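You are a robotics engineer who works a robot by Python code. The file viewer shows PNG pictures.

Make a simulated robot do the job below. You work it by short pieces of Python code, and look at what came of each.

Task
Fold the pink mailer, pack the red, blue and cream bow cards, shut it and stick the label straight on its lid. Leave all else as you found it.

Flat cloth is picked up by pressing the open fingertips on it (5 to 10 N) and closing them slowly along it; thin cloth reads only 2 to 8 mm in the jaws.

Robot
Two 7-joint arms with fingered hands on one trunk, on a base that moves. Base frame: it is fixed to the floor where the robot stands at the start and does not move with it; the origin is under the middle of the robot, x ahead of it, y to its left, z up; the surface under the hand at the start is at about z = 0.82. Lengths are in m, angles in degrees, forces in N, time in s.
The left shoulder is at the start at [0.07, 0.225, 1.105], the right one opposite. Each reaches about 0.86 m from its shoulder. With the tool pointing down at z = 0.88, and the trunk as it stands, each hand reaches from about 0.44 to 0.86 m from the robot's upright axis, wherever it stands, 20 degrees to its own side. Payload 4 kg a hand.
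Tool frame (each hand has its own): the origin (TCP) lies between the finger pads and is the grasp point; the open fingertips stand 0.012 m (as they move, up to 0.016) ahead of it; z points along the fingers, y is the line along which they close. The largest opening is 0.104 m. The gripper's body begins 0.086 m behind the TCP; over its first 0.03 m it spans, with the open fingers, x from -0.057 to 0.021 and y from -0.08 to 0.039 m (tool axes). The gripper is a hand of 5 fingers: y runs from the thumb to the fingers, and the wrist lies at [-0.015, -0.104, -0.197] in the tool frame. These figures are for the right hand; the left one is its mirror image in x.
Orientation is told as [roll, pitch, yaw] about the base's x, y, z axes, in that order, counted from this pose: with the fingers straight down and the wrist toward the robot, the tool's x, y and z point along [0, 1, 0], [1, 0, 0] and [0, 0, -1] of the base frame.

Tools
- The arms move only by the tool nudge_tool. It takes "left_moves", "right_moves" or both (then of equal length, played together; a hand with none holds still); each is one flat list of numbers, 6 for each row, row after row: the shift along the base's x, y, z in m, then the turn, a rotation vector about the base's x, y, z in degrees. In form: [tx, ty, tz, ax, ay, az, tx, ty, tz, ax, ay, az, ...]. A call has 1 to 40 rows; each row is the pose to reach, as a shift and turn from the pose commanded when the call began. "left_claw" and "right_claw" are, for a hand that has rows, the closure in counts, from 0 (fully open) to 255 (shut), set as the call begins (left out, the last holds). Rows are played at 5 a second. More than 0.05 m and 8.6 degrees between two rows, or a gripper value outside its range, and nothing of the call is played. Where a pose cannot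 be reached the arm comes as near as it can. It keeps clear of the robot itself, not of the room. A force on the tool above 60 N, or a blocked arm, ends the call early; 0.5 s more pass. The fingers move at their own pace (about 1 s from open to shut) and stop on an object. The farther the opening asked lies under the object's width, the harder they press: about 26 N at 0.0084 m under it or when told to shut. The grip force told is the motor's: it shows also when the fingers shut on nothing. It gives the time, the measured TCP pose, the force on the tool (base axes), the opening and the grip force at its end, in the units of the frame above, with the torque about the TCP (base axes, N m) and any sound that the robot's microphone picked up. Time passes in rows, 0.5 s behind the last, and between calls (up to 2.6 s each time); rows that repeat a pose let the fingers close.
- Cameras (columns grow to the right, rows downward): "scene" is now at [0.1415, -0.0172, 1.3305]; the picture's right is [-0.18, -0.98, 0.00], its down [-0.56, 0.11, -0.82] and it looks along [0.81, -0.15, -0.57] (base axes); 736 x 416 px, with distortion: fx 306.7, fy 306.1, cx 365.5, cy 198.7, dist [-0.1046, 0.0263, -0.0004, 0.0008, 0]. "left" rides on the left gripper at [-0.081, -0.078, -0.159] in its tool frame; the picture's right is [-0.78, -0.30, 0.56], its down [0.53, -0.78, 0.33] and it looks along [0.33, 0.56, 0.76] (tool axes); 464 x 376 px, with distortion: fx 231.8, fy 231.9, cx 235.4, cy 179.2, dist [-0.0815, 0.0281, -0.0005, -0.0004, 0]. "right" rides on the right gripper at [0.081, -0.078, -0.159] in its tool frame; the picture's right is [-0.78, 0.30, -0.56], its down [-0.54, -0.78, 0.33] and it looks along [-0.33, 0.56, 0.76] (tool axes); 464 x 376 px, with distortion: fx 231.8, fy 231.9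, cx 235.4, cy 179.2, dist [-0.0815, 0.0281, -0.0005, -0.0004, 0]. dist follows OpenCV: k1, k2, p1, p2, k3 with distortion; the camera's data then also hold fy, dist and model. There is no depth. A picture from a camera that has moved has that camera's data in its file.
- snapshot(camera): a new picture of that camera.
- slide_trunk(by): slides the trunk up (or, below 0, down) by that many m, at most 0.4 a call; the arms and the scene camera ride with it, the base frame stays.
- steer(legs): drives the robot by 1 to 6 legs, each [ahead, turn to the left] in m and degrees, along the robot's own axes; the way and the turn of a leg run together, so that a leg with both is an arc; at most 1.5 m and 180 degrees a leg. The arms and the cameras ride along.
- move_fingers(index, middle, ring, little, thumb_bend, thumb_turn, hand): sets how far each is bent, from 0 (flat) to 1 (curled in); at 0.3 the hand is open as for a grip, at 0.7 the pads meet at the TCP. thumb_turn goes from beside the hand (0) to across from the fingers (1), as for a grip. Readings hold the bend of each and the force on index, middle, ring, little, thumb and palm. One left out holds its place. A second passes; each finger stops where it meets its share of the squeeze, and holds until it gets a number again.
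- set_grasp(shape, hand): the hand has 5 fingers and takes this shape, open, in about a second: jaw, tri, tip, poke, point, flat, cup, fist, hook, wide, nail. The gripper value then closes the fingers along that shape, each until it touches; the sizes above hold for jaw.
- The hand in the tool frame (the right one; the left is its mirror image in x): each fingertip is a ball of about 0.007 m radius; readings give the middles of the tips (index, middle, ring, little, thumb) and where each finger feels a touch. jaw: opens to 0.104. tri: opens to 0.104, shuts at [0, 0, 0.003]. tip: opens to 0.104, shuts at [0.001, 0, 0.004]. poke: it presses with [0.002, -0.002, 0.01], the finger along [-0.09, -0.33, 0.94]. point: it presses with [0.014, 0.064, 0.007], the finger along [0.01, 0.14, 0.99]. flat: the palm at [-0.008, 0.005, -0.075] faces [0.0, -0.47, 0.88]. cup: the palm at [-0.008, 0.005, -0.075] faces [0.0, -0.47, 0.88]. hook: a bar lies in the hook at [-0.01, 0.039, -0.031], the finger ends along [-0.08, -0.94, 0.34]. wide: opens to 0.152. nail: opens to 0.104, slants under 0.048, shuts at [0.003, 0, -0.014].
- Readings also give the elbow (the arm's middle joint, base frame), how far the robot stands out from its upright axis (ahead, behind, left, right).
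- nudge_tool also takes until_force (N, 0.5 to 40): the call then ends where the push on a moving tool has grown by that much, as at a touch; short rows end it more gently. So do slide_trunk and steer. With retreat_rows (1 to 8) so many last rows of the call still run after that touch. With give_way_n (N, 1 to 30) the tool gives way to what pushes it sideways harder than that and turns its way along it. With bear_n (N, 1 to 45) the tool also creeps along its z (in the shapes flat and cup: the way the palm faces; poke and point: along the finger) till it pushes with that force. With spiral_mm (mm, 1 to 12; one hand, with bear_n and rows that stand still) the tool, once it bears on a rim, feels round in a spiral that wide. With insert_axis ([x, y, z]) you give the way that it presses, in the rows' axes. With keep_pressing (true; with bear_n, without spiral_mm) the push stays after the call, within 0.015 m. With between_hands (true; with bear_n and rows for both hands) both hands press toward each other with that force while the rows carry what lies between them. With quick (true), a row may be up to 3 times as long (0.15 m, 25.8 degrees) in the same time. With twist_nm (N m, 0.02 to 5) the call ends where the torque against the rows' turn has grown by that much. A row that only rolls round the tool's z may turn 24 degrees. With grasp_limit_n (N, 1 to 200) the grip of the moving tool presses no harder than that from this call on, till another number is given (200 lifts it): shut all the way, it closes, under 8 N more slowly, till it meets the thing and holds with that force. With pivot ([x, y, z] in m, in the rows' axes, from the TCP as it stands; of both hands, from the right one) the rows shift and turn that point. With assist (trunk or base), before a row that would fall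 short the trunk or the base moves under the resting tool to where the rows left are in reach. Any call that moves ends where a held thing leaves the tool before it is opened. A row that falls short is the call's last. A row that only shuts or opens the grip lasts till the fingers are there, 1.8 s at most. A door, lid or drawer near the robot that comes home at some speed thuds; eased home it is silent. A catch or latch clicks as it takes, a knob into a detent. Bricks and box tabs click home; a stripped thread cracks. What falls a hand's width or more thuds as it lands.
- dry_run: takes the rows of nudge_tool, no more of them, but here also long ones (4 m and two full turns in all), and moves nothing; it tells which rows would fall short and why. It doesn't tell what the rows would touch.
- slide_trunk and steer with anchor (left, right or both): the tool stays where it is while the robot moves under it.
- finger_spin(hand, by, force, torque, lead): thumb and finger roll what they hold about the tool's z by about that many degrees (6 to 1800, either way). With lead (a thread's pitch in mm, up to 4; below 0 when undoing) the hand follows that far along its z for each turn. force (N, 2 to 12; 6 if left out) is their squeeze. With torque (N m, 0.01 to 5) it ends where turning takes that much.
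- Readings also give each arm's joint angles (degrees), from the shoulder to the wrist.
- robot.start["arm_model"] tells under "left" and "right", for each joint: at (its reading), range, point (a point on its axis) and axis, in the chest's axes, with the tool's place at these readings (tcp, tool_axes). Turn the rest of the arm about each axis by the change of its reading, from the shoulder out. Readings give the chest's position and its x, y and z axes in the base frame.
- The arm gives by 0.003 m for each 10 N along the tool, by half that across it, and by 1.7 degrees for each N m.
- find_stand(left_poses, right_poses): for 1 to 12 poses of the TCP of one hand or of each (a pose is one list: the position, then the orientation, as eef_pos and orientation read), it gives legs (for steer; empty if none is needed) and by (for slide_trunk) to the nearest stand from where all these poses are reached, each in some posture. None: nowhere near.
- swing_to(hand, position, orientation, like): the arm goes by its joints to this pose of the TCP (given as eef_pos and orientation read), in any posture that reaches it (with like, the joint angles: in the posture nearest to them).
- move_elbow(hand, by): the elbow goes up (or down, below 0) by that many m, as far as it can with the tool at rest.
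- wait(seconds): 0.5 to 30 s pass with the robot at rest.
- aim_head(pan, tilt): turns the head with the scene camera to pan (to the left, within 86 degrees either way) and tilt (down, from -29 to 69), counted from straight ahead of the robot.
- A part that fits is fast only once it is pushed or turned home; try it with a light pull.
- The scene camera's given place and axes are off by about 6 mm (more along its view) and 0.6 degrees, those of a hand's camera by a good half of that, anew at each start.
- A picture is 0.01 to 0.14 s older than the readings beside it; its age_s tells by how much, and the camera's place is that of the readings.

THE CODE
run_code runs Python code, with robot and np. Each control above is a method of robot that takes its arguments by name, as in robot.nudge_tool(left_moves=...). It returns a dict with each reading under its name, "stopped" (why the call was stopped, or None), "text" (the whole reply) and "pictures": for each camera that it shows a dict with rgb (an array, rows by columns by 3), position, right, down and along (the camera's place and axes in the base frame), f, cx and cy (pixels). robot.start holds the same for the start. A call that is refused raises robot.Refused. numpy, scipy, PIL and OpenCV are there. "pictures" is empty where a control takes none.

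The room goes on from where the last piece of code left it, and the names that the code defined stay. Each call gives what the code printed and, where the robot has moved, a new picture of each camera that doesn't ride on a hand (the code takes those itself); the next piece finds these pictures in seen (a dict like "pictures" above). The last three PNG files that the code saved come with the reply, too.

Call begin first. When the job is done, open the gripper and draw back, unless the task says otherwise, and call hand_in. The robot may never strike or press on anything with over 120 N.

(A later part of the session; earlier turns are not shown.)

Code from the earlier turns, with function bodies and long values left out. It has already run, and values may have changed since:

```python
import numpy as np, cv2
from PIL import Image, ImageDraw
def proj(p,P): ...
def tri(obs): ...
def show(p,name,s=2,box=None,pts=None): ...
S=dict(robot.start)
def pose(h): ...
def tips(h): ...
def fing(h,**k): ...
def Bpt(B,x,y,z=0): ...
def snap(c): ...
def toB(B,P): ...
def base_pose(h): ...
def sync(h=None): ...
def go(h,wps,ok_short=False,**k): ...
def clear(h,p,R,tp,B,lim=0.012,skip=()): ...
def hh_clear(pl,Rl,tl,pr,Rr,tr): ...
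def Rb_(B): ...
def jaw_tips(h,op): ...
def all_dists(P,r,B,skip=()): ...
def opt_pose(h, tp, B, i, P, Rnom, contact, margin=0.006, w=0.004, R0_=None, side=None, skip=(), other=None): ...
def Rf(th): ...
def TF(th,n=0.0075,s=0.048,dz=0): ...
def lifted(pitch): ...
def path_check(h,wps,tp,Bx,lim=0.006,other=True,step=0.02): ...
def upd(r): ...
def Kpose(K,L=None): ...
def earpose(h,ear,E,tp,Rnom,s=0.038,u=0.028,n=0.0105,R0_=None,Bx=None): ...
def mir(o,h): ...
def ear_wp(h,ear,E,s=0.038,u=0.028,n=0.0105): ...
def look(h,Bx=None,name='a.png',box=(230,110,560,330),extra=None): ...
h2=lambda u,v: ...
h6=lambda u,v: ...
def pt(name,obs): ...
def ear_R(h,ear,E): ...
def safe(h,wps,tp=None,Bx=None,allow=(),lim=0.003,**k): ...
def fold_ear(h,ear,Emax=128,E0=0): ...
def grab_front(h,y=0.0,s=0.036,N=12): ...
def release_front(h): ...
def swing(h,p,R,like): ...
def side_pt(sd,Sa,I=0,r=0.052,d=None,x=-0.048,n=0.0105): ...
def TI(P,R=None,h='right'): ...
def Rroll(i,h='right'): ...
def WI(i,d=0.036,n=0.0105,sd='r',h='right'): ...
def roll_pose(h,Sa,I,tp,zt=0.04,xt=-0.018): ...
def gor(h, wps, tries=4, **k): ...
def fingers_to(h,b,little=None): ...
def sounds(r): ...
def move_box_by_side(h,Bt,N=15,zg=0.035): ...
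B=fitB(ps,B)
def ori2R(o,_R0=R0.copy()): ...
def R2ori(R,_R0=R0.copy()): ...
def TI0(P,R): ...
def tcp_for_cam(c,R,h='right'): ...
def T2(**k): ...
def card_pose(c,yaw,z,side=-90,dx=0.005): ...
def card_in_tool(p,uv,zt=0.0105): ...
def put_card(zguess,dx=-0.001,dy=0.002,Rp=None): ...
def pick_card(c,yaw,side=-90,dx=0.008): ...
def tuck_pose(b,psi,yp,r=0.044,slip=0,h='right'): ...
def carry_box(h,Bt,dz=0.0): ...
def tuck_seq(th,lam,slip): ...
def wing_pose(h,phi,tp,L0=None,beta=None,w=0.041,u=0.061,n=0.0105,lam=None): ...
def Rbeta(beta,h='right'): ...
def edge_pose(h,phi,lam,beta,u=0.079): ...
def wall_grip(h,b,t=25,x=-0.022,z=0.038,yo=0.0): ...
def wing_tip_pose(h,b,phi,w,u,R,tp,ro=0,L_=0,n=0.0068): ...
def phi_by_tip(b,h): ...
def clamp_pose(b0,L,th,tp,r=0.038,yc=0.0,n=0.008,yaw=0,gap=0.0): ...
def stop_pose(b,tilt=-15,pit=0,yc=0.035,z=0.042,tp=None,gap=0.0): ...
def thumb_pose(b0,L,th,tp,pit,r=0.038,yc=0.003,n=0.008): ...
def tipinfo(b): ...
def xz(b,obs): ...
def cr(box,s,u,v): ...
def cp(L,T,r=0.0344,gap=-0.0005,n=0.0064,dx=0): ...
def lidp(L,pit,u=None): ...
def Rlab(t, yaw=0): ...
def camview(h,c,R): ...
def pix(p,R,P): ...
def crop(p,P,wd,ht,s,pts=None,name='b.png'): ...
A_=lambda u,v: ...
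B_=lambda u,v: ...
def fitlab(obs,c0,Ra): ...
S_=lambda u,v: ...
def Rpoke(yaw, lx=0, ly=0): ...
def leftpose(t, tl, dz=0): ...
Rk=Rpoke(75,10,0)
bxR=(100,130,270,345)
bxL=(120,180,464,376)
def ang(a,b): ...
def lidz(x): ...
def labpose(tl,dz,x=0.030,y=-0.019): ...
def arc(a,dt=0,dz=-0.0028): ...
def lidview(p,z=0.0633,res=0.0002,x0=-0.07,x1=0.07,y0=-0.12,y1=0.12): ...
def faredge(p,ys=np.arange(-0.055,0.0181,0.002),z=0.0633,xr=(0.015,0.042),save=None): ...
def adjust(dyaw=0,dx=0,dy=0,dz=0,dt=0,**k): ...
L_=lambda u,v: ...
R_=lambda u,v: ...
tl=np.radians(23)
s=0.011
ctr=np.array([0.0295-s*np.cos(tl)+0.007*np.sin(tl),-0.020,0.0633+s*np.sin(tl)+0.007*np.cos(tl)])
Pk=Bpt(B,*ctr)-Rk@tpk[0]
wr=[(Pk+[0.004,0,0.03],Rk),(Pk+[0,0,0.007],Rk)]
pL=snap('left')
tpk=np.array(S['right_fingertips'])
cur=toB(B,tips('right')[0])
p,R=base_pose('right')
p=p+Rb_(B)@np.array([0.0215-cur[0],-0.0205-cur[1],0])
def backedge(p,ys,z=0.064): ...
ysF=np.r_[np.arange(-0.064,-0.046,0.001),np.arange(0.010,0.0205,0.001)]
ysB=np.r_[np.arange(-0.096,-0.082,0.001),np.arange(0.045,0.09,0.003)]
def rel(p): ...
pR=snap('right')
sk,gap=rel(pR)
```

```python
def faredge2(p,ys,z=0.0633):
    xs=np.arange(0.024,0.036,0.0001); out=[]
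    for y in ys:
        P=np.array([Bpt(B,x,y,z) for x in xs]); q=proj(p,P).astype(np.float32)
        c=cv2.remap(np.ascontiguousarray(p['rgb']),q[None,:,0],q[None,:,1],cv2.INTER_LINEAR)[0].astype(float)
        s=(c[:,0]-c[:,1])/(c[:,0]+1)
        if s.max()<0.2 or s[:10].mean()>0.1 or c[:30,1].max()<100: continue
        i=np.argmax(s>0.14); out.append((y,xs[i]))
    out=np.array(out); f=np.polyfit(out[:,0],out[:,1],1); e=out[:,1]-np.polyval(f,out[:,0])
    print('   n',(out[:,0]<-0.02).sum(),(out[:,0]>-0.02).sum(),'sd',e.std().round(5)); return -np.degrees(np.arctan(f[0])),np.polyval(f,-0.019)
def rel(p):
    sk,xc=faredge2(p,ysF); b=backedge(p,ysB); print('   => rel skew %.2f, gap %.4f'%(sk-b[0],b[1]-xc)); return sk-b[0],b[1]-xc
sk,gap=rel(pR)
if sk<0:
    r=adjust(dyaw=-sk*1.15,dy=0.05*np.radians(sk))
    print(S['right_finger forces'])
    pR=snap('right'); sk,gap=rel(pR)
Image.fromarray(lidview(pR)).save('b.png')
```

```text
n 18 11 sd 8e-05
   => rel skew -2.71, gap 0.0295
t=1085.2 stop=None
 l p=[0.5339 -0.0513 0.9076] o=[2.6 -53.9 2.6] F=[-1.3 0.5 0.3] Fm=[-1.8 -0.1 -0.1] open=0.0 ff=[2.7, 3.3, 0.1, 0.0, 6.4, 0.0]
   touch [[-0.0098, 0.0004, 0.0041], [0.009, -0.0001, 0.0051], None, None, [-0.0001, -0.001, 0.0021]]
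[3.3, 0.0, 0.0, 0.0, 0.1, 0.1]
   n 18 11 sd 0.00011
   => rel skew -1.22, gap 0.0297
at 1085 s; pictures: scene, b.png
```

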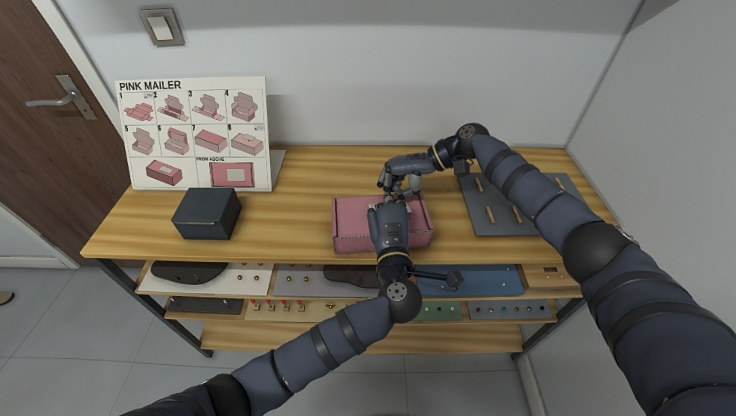

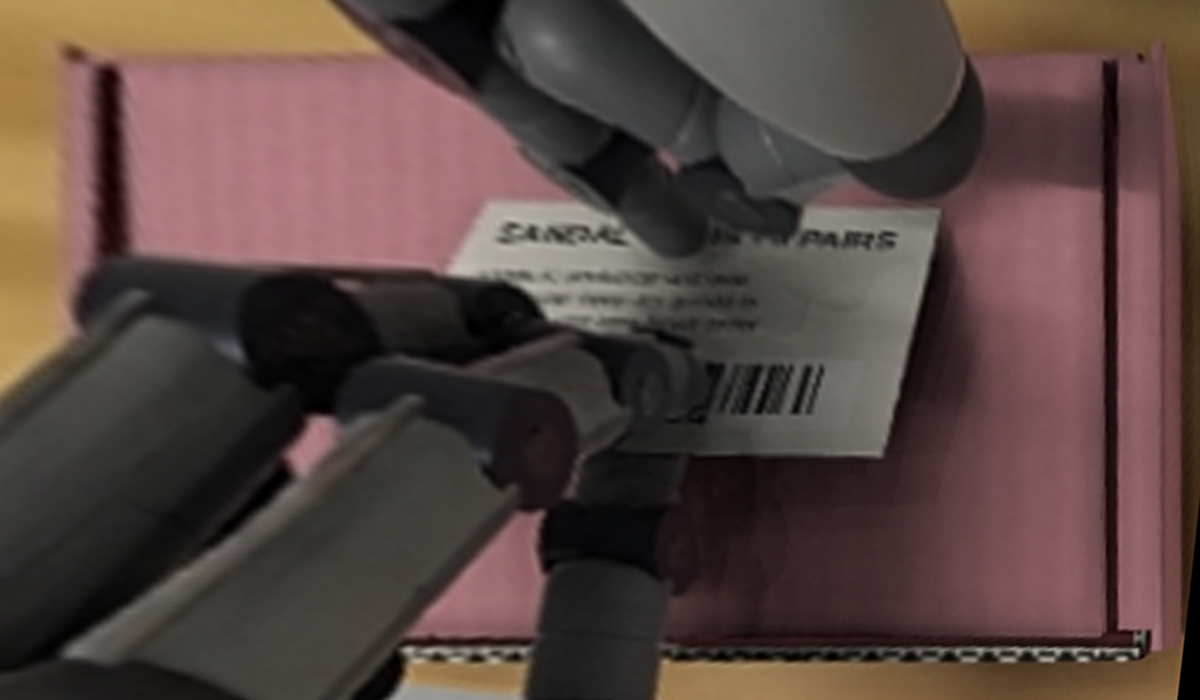

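```python
for i in range(3):
    r=adjust(dyaw=-sk*1.4,dx=(-0.0004 if S.get('left_mean force',[0])[0]<-1 else 0))
    print(S['right_finger forces'])
    pR=snap('right'); sk,gap=rel(pR)
    if abs(sk)<0.35: break
Image.fromarray(lidview(pR)).save('b.png')
```

```text
t=1086.7 stop=None
 l p=[0.5336 -0.0511 0.9078] o=[2.6 -54.0 4.0] F=[-0.3 -1.2 -0.1] Fm=[-0.7 -0.4 -0.0] open=0.0 ff=[2.4, 3.2, 0.1, 0.0, 6.3, 0.0]
   touch [[-0.0092, 0.0, 0.0037], [0.0089, 0.0002, 0.0051], None, None, [-0.0004, -0.0006, 0.0024]]
[3.7, 0.0, 0.0, 0.0, 0.0, 0.1]
   n 18 11 sd 9e-05
   => rel skew -1.30, gap 0.0299
t=1088.1 stop=None
 l p=[0.5325 -0.0516 0.9070] o=[2.6 -53.7 5.7] F=[-0.6 0.4 -0.8] Fm=[-2.0 -0.6 -0.7] open=0.0 ff=[2.3, 3.1, 0.0, 0.0, 6.7, 0.1]
   touch [[-0.0088, 0.0004, 0.005], [0.0083, -0.0001, 0.0054], None, None, [0.0004, -0.0021, 0.0015]]
[5.1, 0.1, 0.0, 0.1, 0.0, 0.1]
   n 18 11 sd 5e-05
   => rel skew -1.54, gap 0.0301
t=1089.8 stop=None
 l p=[0.5324 -0.0517 0.9075] o=[2.6 -53.9 8.0] F=[-0.4 -0.5 -0.4] Fm=[-1.2 -0.2 -0.6] open=0.0 ff=[2.1, 3.4, 0.0, 0.1, 6.6, 0.0]
   touch [[-0.0076, -0.0003, 0.005], [0.0078, -0.0006, 0.005], None, None, [0.0002, -0.0011, 0.0023]]
[4.3, 0.1, 0.0, 0.1, 0.0, 0.0]
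   n 18 11 sd 5e-05
   => rel skew -1.46, gap 0.0300
at 1090 s; pictures: scene, b.png
```

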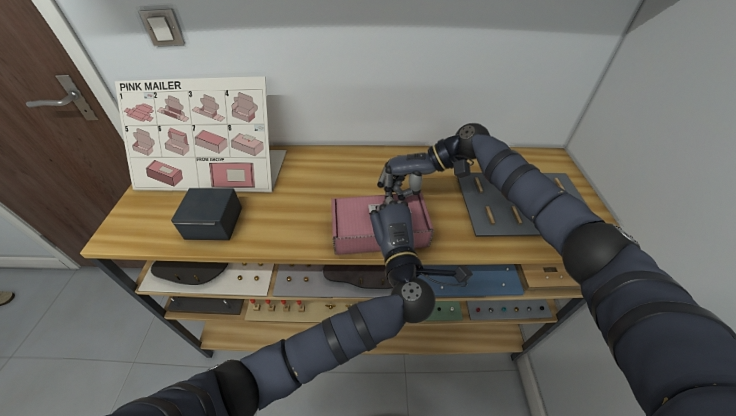

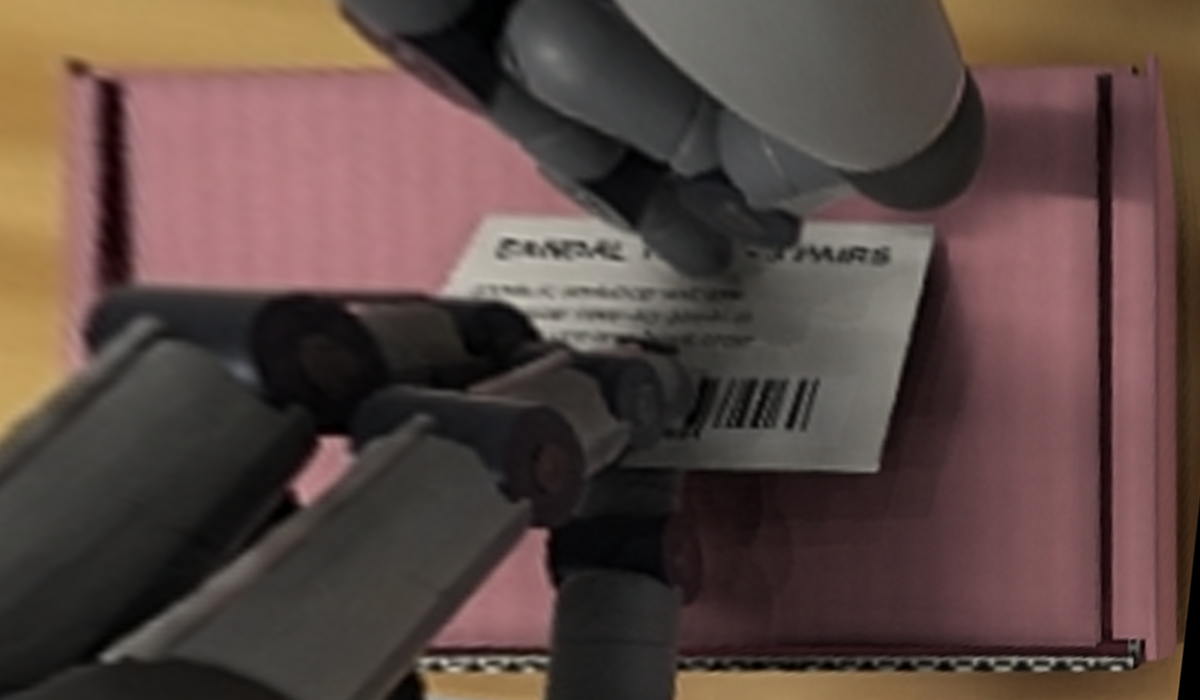

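```python
p,R=base_pose('right'); pinp=p.copy()
r=go('right',[(p+[0,0,0.005],R)],step=0.001,hold=3)
pR=snap('right'); sk,gap=rel(pR); Image.fromarray(lidview(pR)).save('b.png')
print(S['left_finger forces'],S['left_mean force'],[toB(B,t).round(4) for t in tips('left')[[0,1,4]]])
```

```text
t=1091.5 stop=None
 r p=[0.5762 -0.0500 0.9028] o=[15.3 -15.8 75.5] F=[0.3 -0.3 0.1] Fm=[-0.0 -0.4 0.1] open=0.0 ff=[0.1, 0.0, 0.0, 0.0, 0.0, 0.0]
   n 18 11 sd 0.0001
   => rel skew 1.11, gap 0.0294
[2.8, 3.8, 0.0, 0.0, 6.2, 0.0] [-0.25, -0.24, 0.6] [array([-0.0106, -0.0278,  0.0875]), array([-0.0119, -0.0122,  0.0883]), array([-0.0189, -0.021 ,  0.0781])]
at 1092 s; pictures: scene, b.png
```

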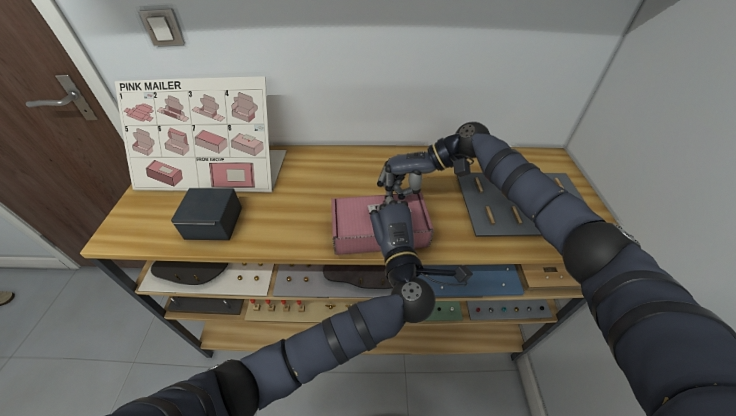

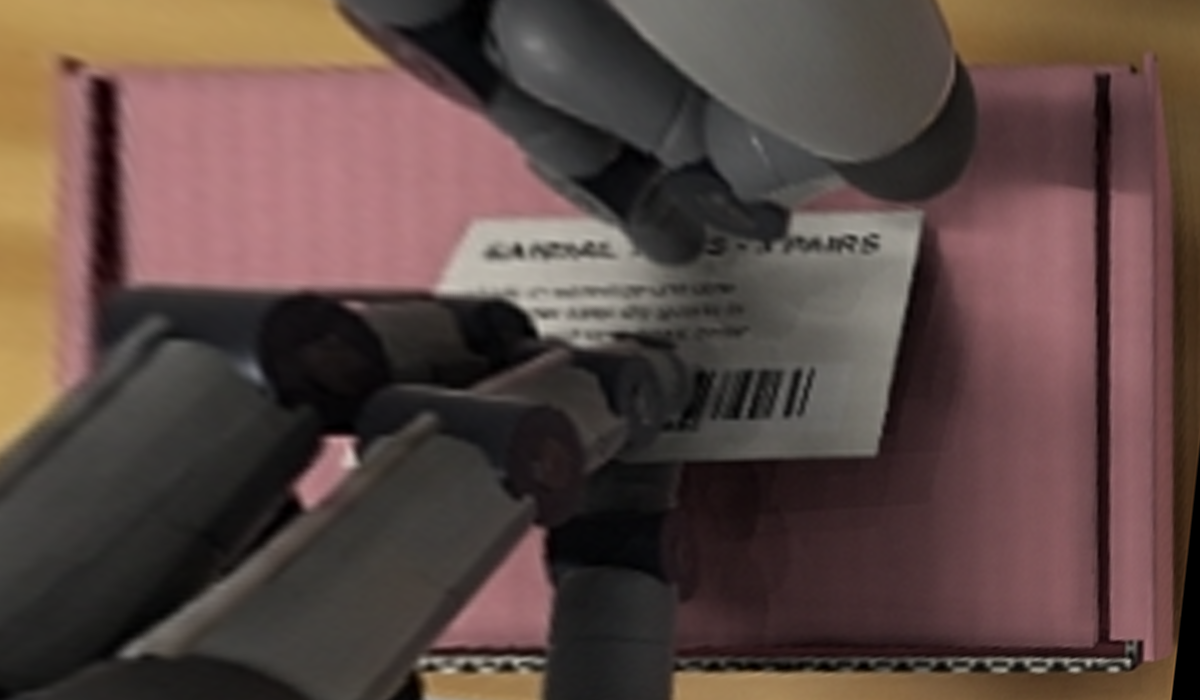

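```python
r=adjust(dyaw=-0.9)
pR=snap('right'); sk,gap=rel(pR)
p,R=base_pose('right')
for dz in (0.002,0.003,0.0035,0.004,0.0045,0.005,0.0055):
    r=go('right',[(p-[0,0,dz],R)],step=0.001,hold=3,quiet=True)
    print(dz,S['right_finger forces'][0],S['right_mean force'],S['left_mean force'])
    if S['right_finger forces'][0]>1.0 or r['stopped']: break
pR=snap('right'); sk,gap=rel(pR); Image.fromarray(lidview(pR)).save('b.png')
```

```text
t=1092.4 stop=None
 l p=[0.5338 -0.0517 0.9079] o=[2.7 -54.0 7.2] F=[0.6 0.3 0.3] Fm=[0.0 -0.1 0.4] open=0.0 ff=[2.8, 3.7, 0.1, 0.0, 6.1, 0.1]
   touch [[-0.0081, -0.0003, 0.0047], [0.0079, -0.0001, 0.0047], None, None, [0.0003, -0.0007, 0.0021]]
   n 17 11 sd 0.00019
   => rel skew 1.79, gap 0.0293
0.002 0.1 [0.1, -0.02, -0.03] [0.12, -0.24, 0.71]
0.003 0.0 [-0.02, 0.07, -0.07] [0.07, 0.1, 0.79]
0.0035 0.1 [-0.45, 0.25, 0.08] [-0.04, -0.23, 0.0]
0.004 0.1 [-0.1, 0.12, 0.23] [-0.29, 0.02, 0.41]
0.0045 0.0 [0.17, 0.32, 0.04] [-0.29, -0.04, 0.4]
0.005 0.7 [0.21, 0.21, 0.49] [-0.3, 0.06, 0.09]
0.0055 1.3 [0.07, -0.98, 1.72] [-0.54, 0.34, 0.18]
   n 1 11 sd 6e-05
   => rel skew 2.23, gap 0.0291
at 1099 s; pictures: scene, b.png
```

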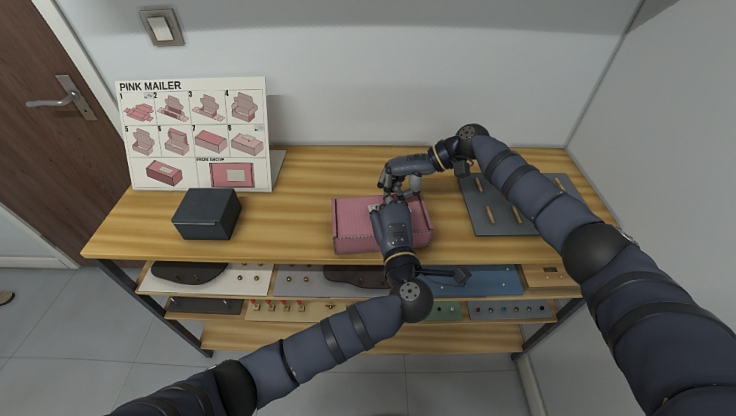

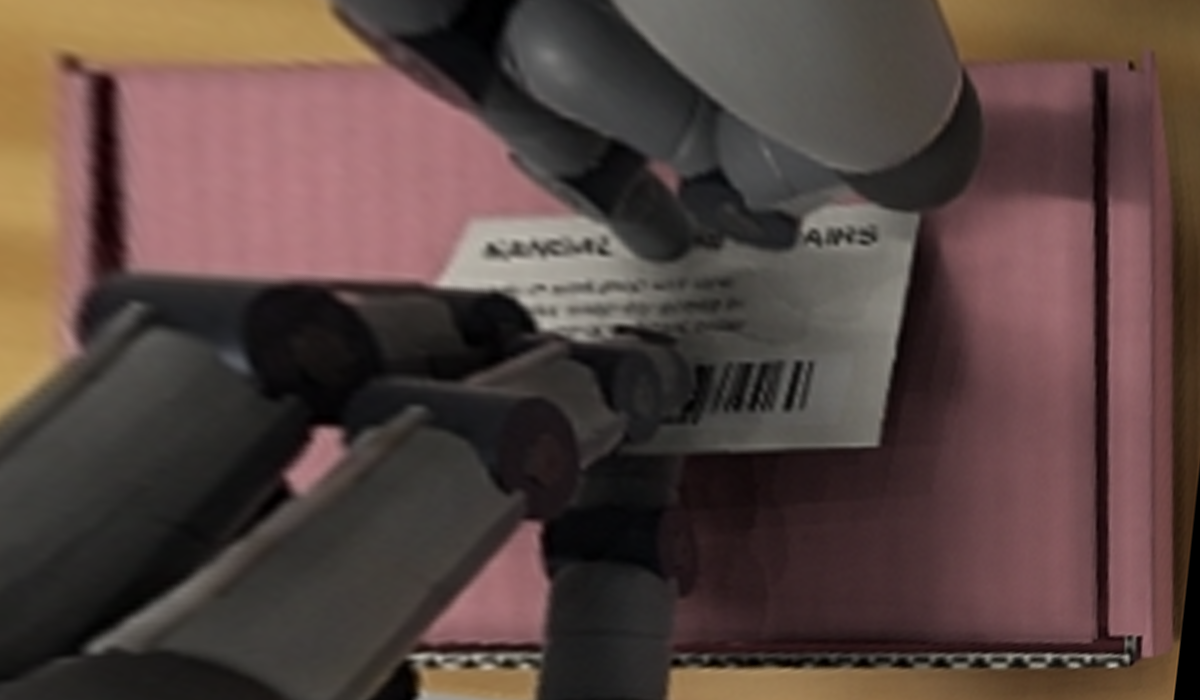

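```python
def nearedge(p,z=0.087):
    xs=np.arange(-0.022,-0.034,-0.0001); out=[]
    for y in np.arange(-0.061,-0.031,0.001):
        P=np.array([Bpt(B,x,y,z) for x in xs]); q=proj(p,P).astype(np.float32)
        c=cv2.remap(np.ascontiguousarray(p['rgb']),q[None,:,0],q[None,:,1],cv2.INTER_LINEAR)[0].astype(float)
        g=c[:,1]; hi=np.median(g[:15]); lo=np.median(g[-15:])
        if hi-lo<30: continue
        out.append((y,xs[np.where(g>(hi+lo)/2)[0].max()]))
    out=np.array(out); f=np.polyfit(out[:,0],out[:,1],1); return -np.degrees(np.arctan(f[0]))
def rel2(p):
    try: a=rel(p)
    except Exception as e: a=(np.nan,np.nan)
    n=nearedge(p)-backedge(p,ysB)[0]; print('   near edge %.2f'%n); return a[0],n
print(rel2(pR))
r=adjust(dyaw=-2.2); print(S['right_finger forces'][0])
pR=snap('right'); rel2(pR); Image.fromarray(lidview(pR)).save('b.png')
```

```text
n 1 11 sd 6e-05
   => rel skew 2.23, gap 0.0291
   near edge 2.00
(np.float64(2.2346262109154083), np.float64(1.9991381059088464))
t=1100.3 stop=None
 l p=[0.5333 -0.0516 0.9078] o=[2.7 -54.0 5.1] F=[-1.5 -0.2 0.6] Fm=[-0.7 -0.7 0.4] open=0.0 ff=[2.5, 3.6, 0.1, 0.0, 6.2, 0.0]
   touch [[-0.0078, -0.0004, 0.0042], [0.0079, 0.0001, 0.005], None, None, [-0.0002, -0.0011, 0.0014]]
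1.5
   n 5 11 sd 7e-05
   => rel skew 1.76, gap 0.0299
   near edge 1.57
at 1100 s; pictures: scene, b.png
```

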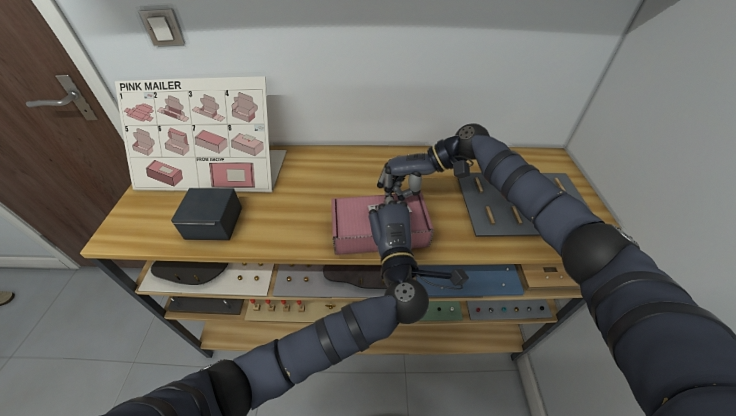

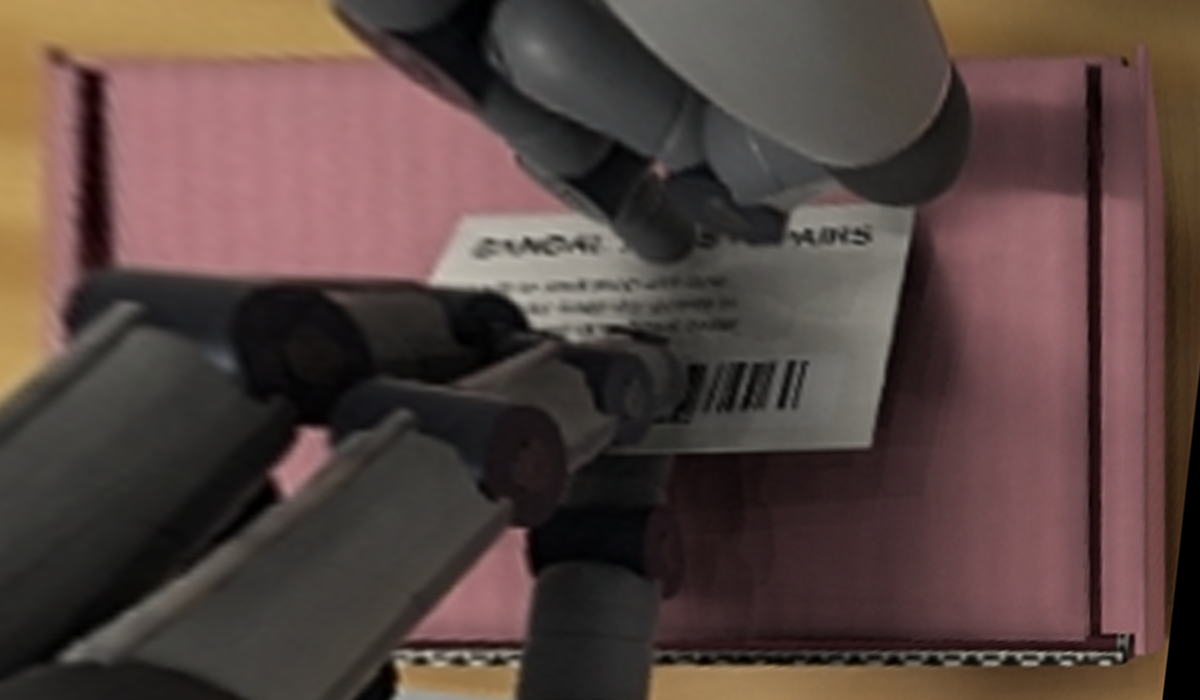

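```python
for i in range(5):
    r=adjust(dyaw=-1.0,dy=0.0003,quiet=True); print(S['right_finger forces'][0],S['left_mean force'])
    pR=snap('right'); a,n=rel2(pR)
    if (a+n)/2<0.4: break
Image.fromarray(lidview(pR)).save('b.png')
```

```text
1.0 [-0.72, -0.24, 0.33]
   n 6 11 sd 7e-05
   => rel skew 1.41, gap 0.0301
   near edge 1.23
0.9 [-0.3, 0.0, 0.35]
   n 9 11 sd 6e-05
   => rel skew -0.16, gap 0.0303
   near edge -0.31
at 1103 s; pictures: scene, b.png
```

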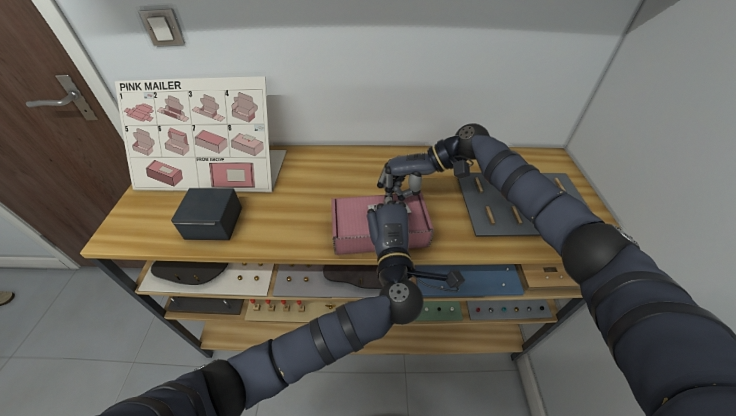

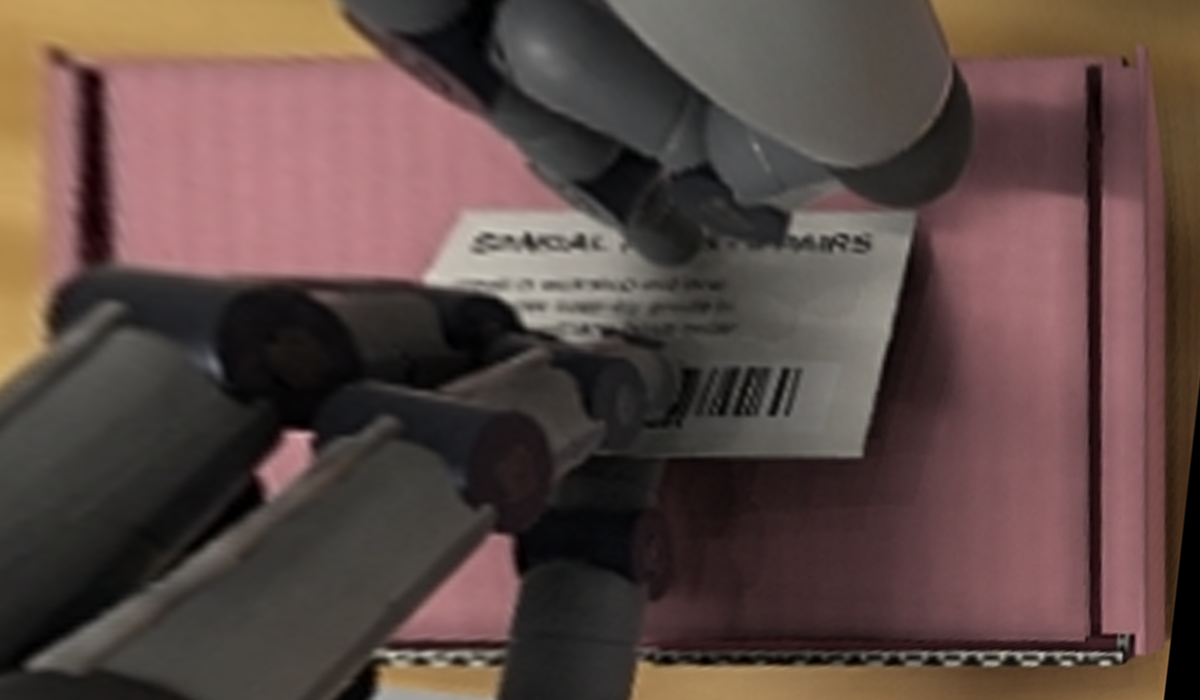

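```python
p,R=base_pose('right')
r=go('right',[(p,R)],hold=6,bear_n=3,keep_pressing=True)
pR=snap('right'); rel2(pR)
print(S['left_bend'])
b=S['left_bend']
r=fing('left',index=b[0]-0.07,middle=b[1]-0.07,thumb_bend=b[4]-0.012)
print(S['left_finger forces'],S['left_bend'],S['left_fingertips'],S['right_finger forces'],r['stopped'])
pR=snap('right'); rel2(pR); Image.fromarray(lidview(pR)).save('b.png')
pL=snap('left'); show(pL,'a.png',4.5,(120,130,464,326))
```

```text
t=1104.5 stop=None
 r p=[0.5751 -0.0503 0.8964] o=[15.2 -15.9 75.5] F=[0.9 -0.6 2.4] Fm=[0.3 -0.8 2.3] open=0.0 ff=[2.6, 0.1, 0.0, 0.1, 0.0, 0.0]
   touch [[0.0036, 0.0026, 0.009], None, None, None, None]
   n 10 11 sd 0.00011
   => rel skew 0.08, gap 0.0304
   near edge -0.39
[0.7, 0.7, 1.0, 1.0, 0.7, 1.0]
[0.0, 0.0, 0.1, 0.0, 0.6, 0.0] [0.66, 0.67, 1.0, 1.0, 0.7, 1.0] [[-0.0092, 0.0101, 0.0045], [0.0079, 0.0109, 0.0045], [0.025, -0.004, -0.065], [0.0367, -0.0046, -0.0705], [-0.0012, -0.0098, 0.0041]] [3.2, 0.0, 0.0, 0.0, 0.0, 0.0] None
   n 9 11 sd 0.0001
   => rel skew -0.04, gap 0.0306
   near edge 0.40
at 1106 s; pictures: scene, b.png, a.png
```

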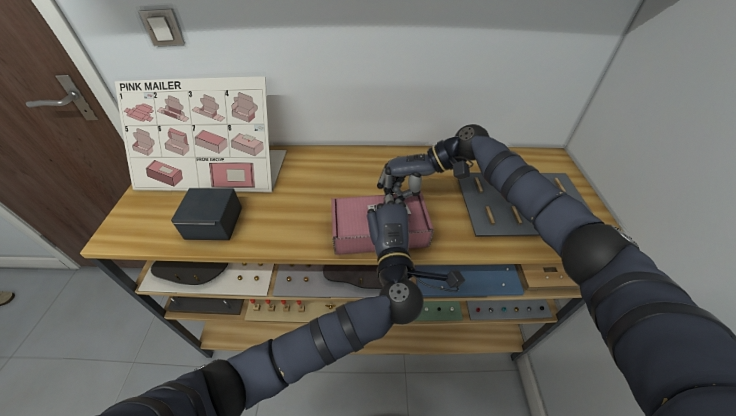

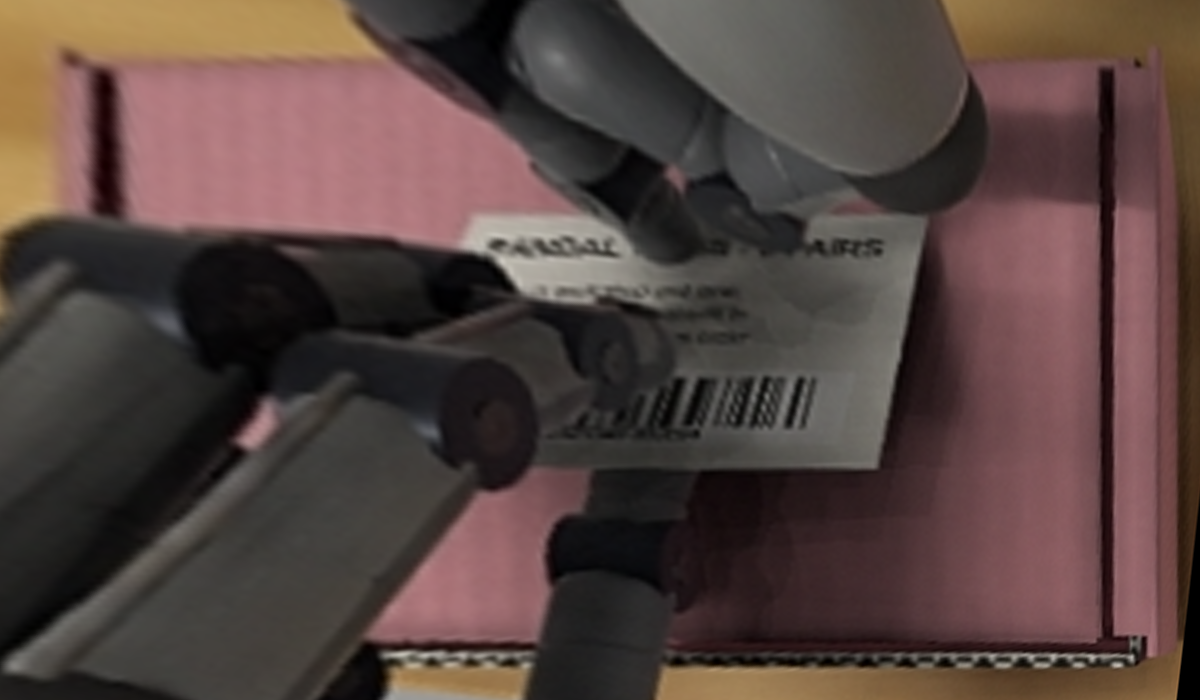

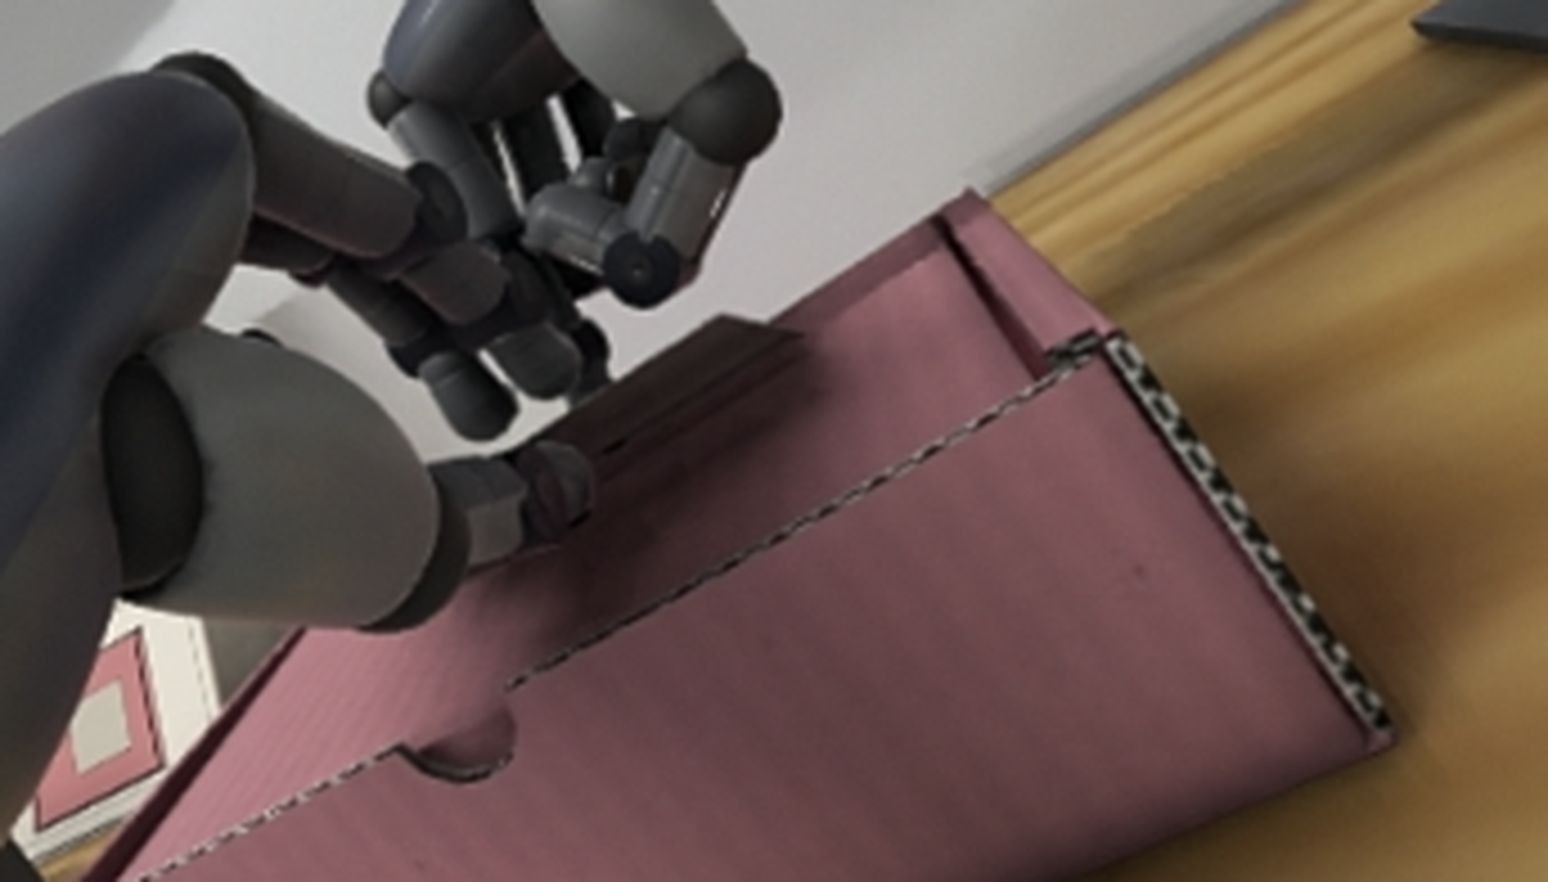

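```python
print(toB(B,tips('left')[4]).round(4), clear('left',*pose('left'),S['left_fingertips'],B,0.02))
for dx in (0.004,0.004,0.004,0.004):
    r=adjust(dx=-dx,quiet=True); print(toB(B,tips('left')[4]).round(4),S['left_finger forces'][4],S.get('left_mean force'),S['right_finger forces'][0],toB(B,tips('right')[0]).round(4),r['stopped'],sounds(r))
    pR=snap('right')
    try: a,g=rel(pR)
    except Exception as e: a=0; print(e)
    if abs(a)>1.5: break
Image.fromarray(lidview(pR)).save('b.png')
pL=snap('left'); show(pL,'a.png',4.5,(120,130,464,326))
```

```text
[-0.0218 -0.0192  0.0749] {'F': ('thumb', 8), 'L': ('thumb_tip', 3), 'T': ('thumb', 10)}
[-0.0261 -0.0192  0.0733] 0.3 [-0.02, 0.42, -0.4] 2.2 [ 0.0216 -0.0199  0.0716] None []
   n 8 11 sd 6e-05
   => rel skew -0.07, gap 0.0307
[-0.0278 -0.0186  0.0766] 0.5 [-0.08, -0.03, -0.34] 3.3 [ 0.0217 -0.02    0.0717] None []
   n 10 11 sd 6e-05
   => rel skew 0.10, gap 0.0308
[-0.0325 -0.0189  0.0759] 0.6 [-0.14, -0.06, -0.34] 3.1 [ 0.0215 -0.0201  0.0711] None []
   n 7 11 sd 6e-05
   => rel skew 0.12, gap 0.0307
[-0.0384 -0.0171  0.0748] 0.0 [-0.13, -0.12, -0.21] 0.6 [ 0.0209 -0.0204  0.0677] None []
   n 6 11 sd 5e-05
   => rel skew 0.08, gap 0.0314
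at 1114 s; pictures: scene, b.png, a.png
```

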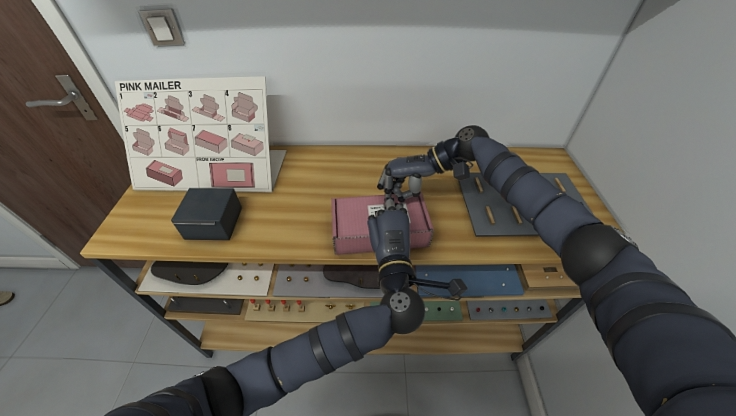

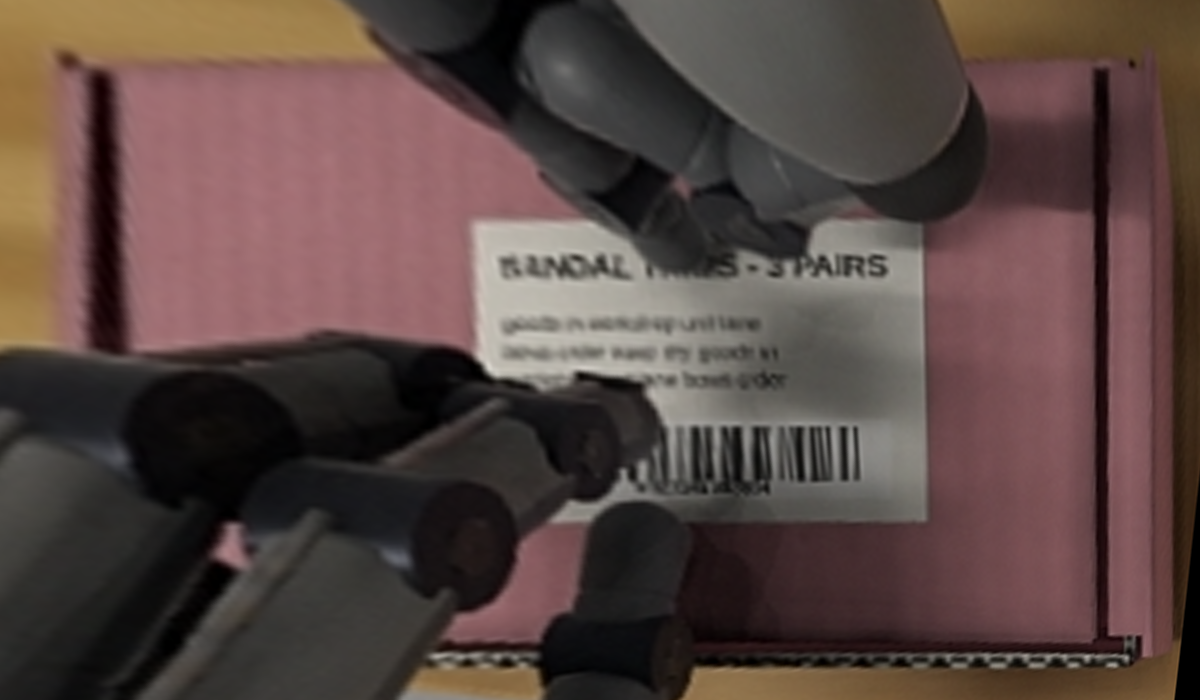

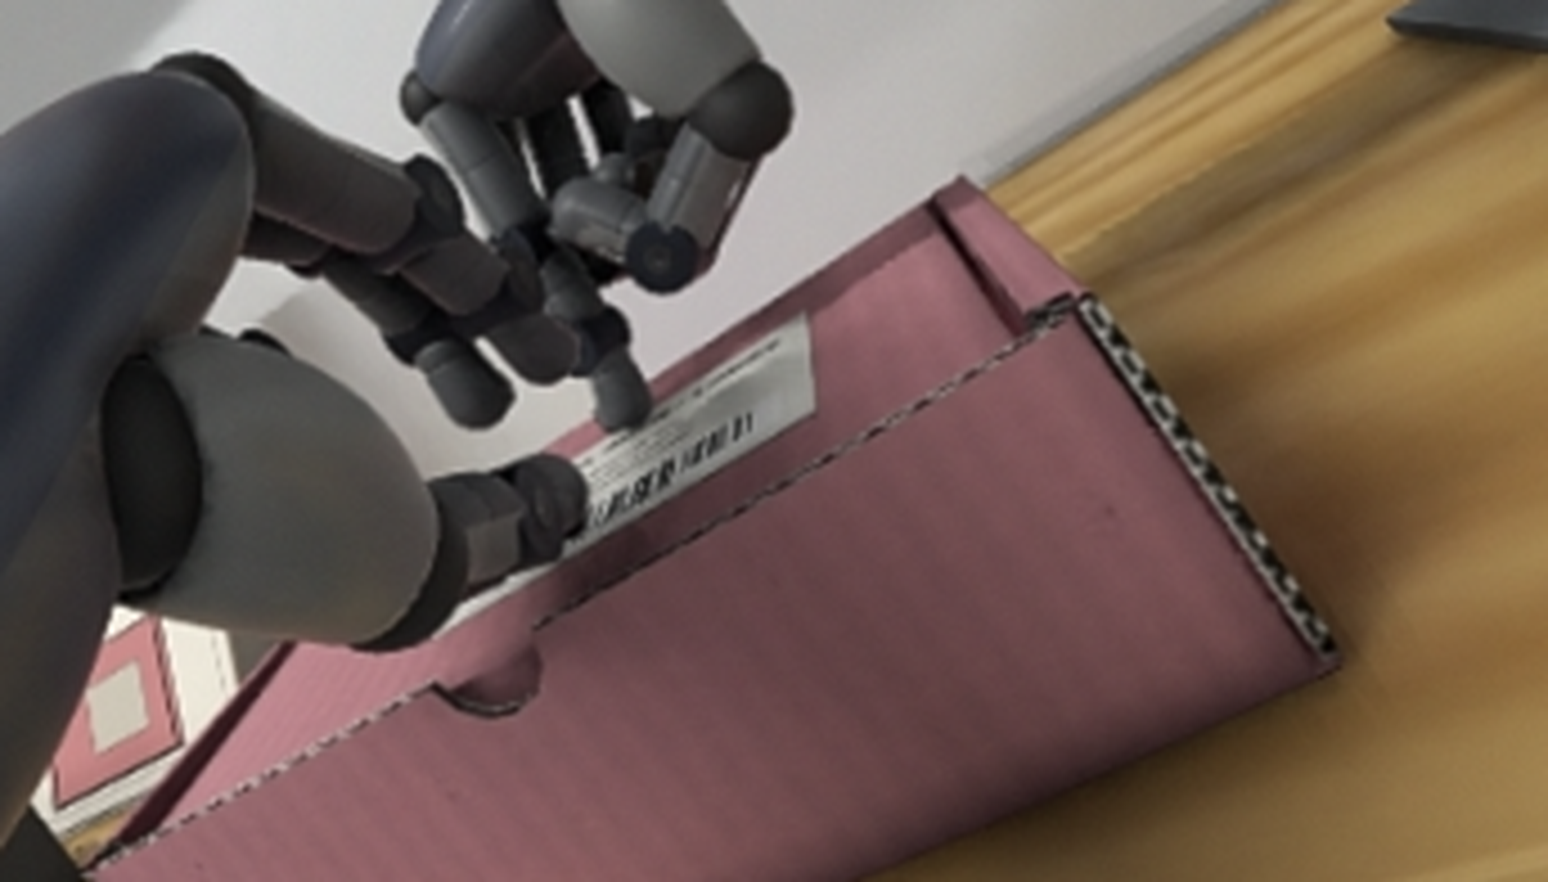

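```python
p,R=base_pose('left')
r=go('left',[(p+[-0.02,0,0.01],R),(p+[-0.06,0.03,0.04],R)],step=0.006)
print(S['right_finger forces'])
p,R=pose('right'); sync('right'); p,R=base_pose('right')
r=go('right',[(p,R)],hold=12,bear_n=8)
print(toB(B,tips('right')[0]).round(4))
p,R=pose('right')
r=go('right',[(p+[0,0,0.012],R)],step=0.003,hold=1)
pR=snap('right'); pL=snap('left'); Image.fromarray(lidview(pR)).save('b.png'); show(pL,'a.png',3.5,(120,130,464,376))
```

```text
t=1116.9 stop=None
 l p=[0.4575 -0.0224 0.9473] o=[2.9 -54.0 3.1] F=[0.4 -0.0 0.3] open=0.0134 ff=[0.1, 0.0, 0.0, 0.0, 0.1, 0.0]
[2.9, 0.0, 0.0, 0.0, 0.0, 0.1]
t=1119.6 stop=None
 r p=[0.5742 -0.0513 0.8930] o=[15.1 -16.2 75.6] F=[0.3 -1.3 9.0] Fm=[0.7 -1.2 7.4] open=0.0 ff=[8.6, 0.0, 0.0, 0.1, 0.0, 0.0]
   touch [[-0.0046, 0.0057, 0.0098], None, None, None, None]
[ 0.0201 -0.0192  0.0678]
t=1120.9 stop=None
 r p=[0.5750 -0.0506 0.9003] o=[15.4 -15.8 75.4] F=[-0.3 -0.4 0.4] open=0.0 ff=[0.0, 0.0, 0.0, 0.0, 0.0, 0.0]
at 1121 s; pictures: scene, b.png, a.png
```

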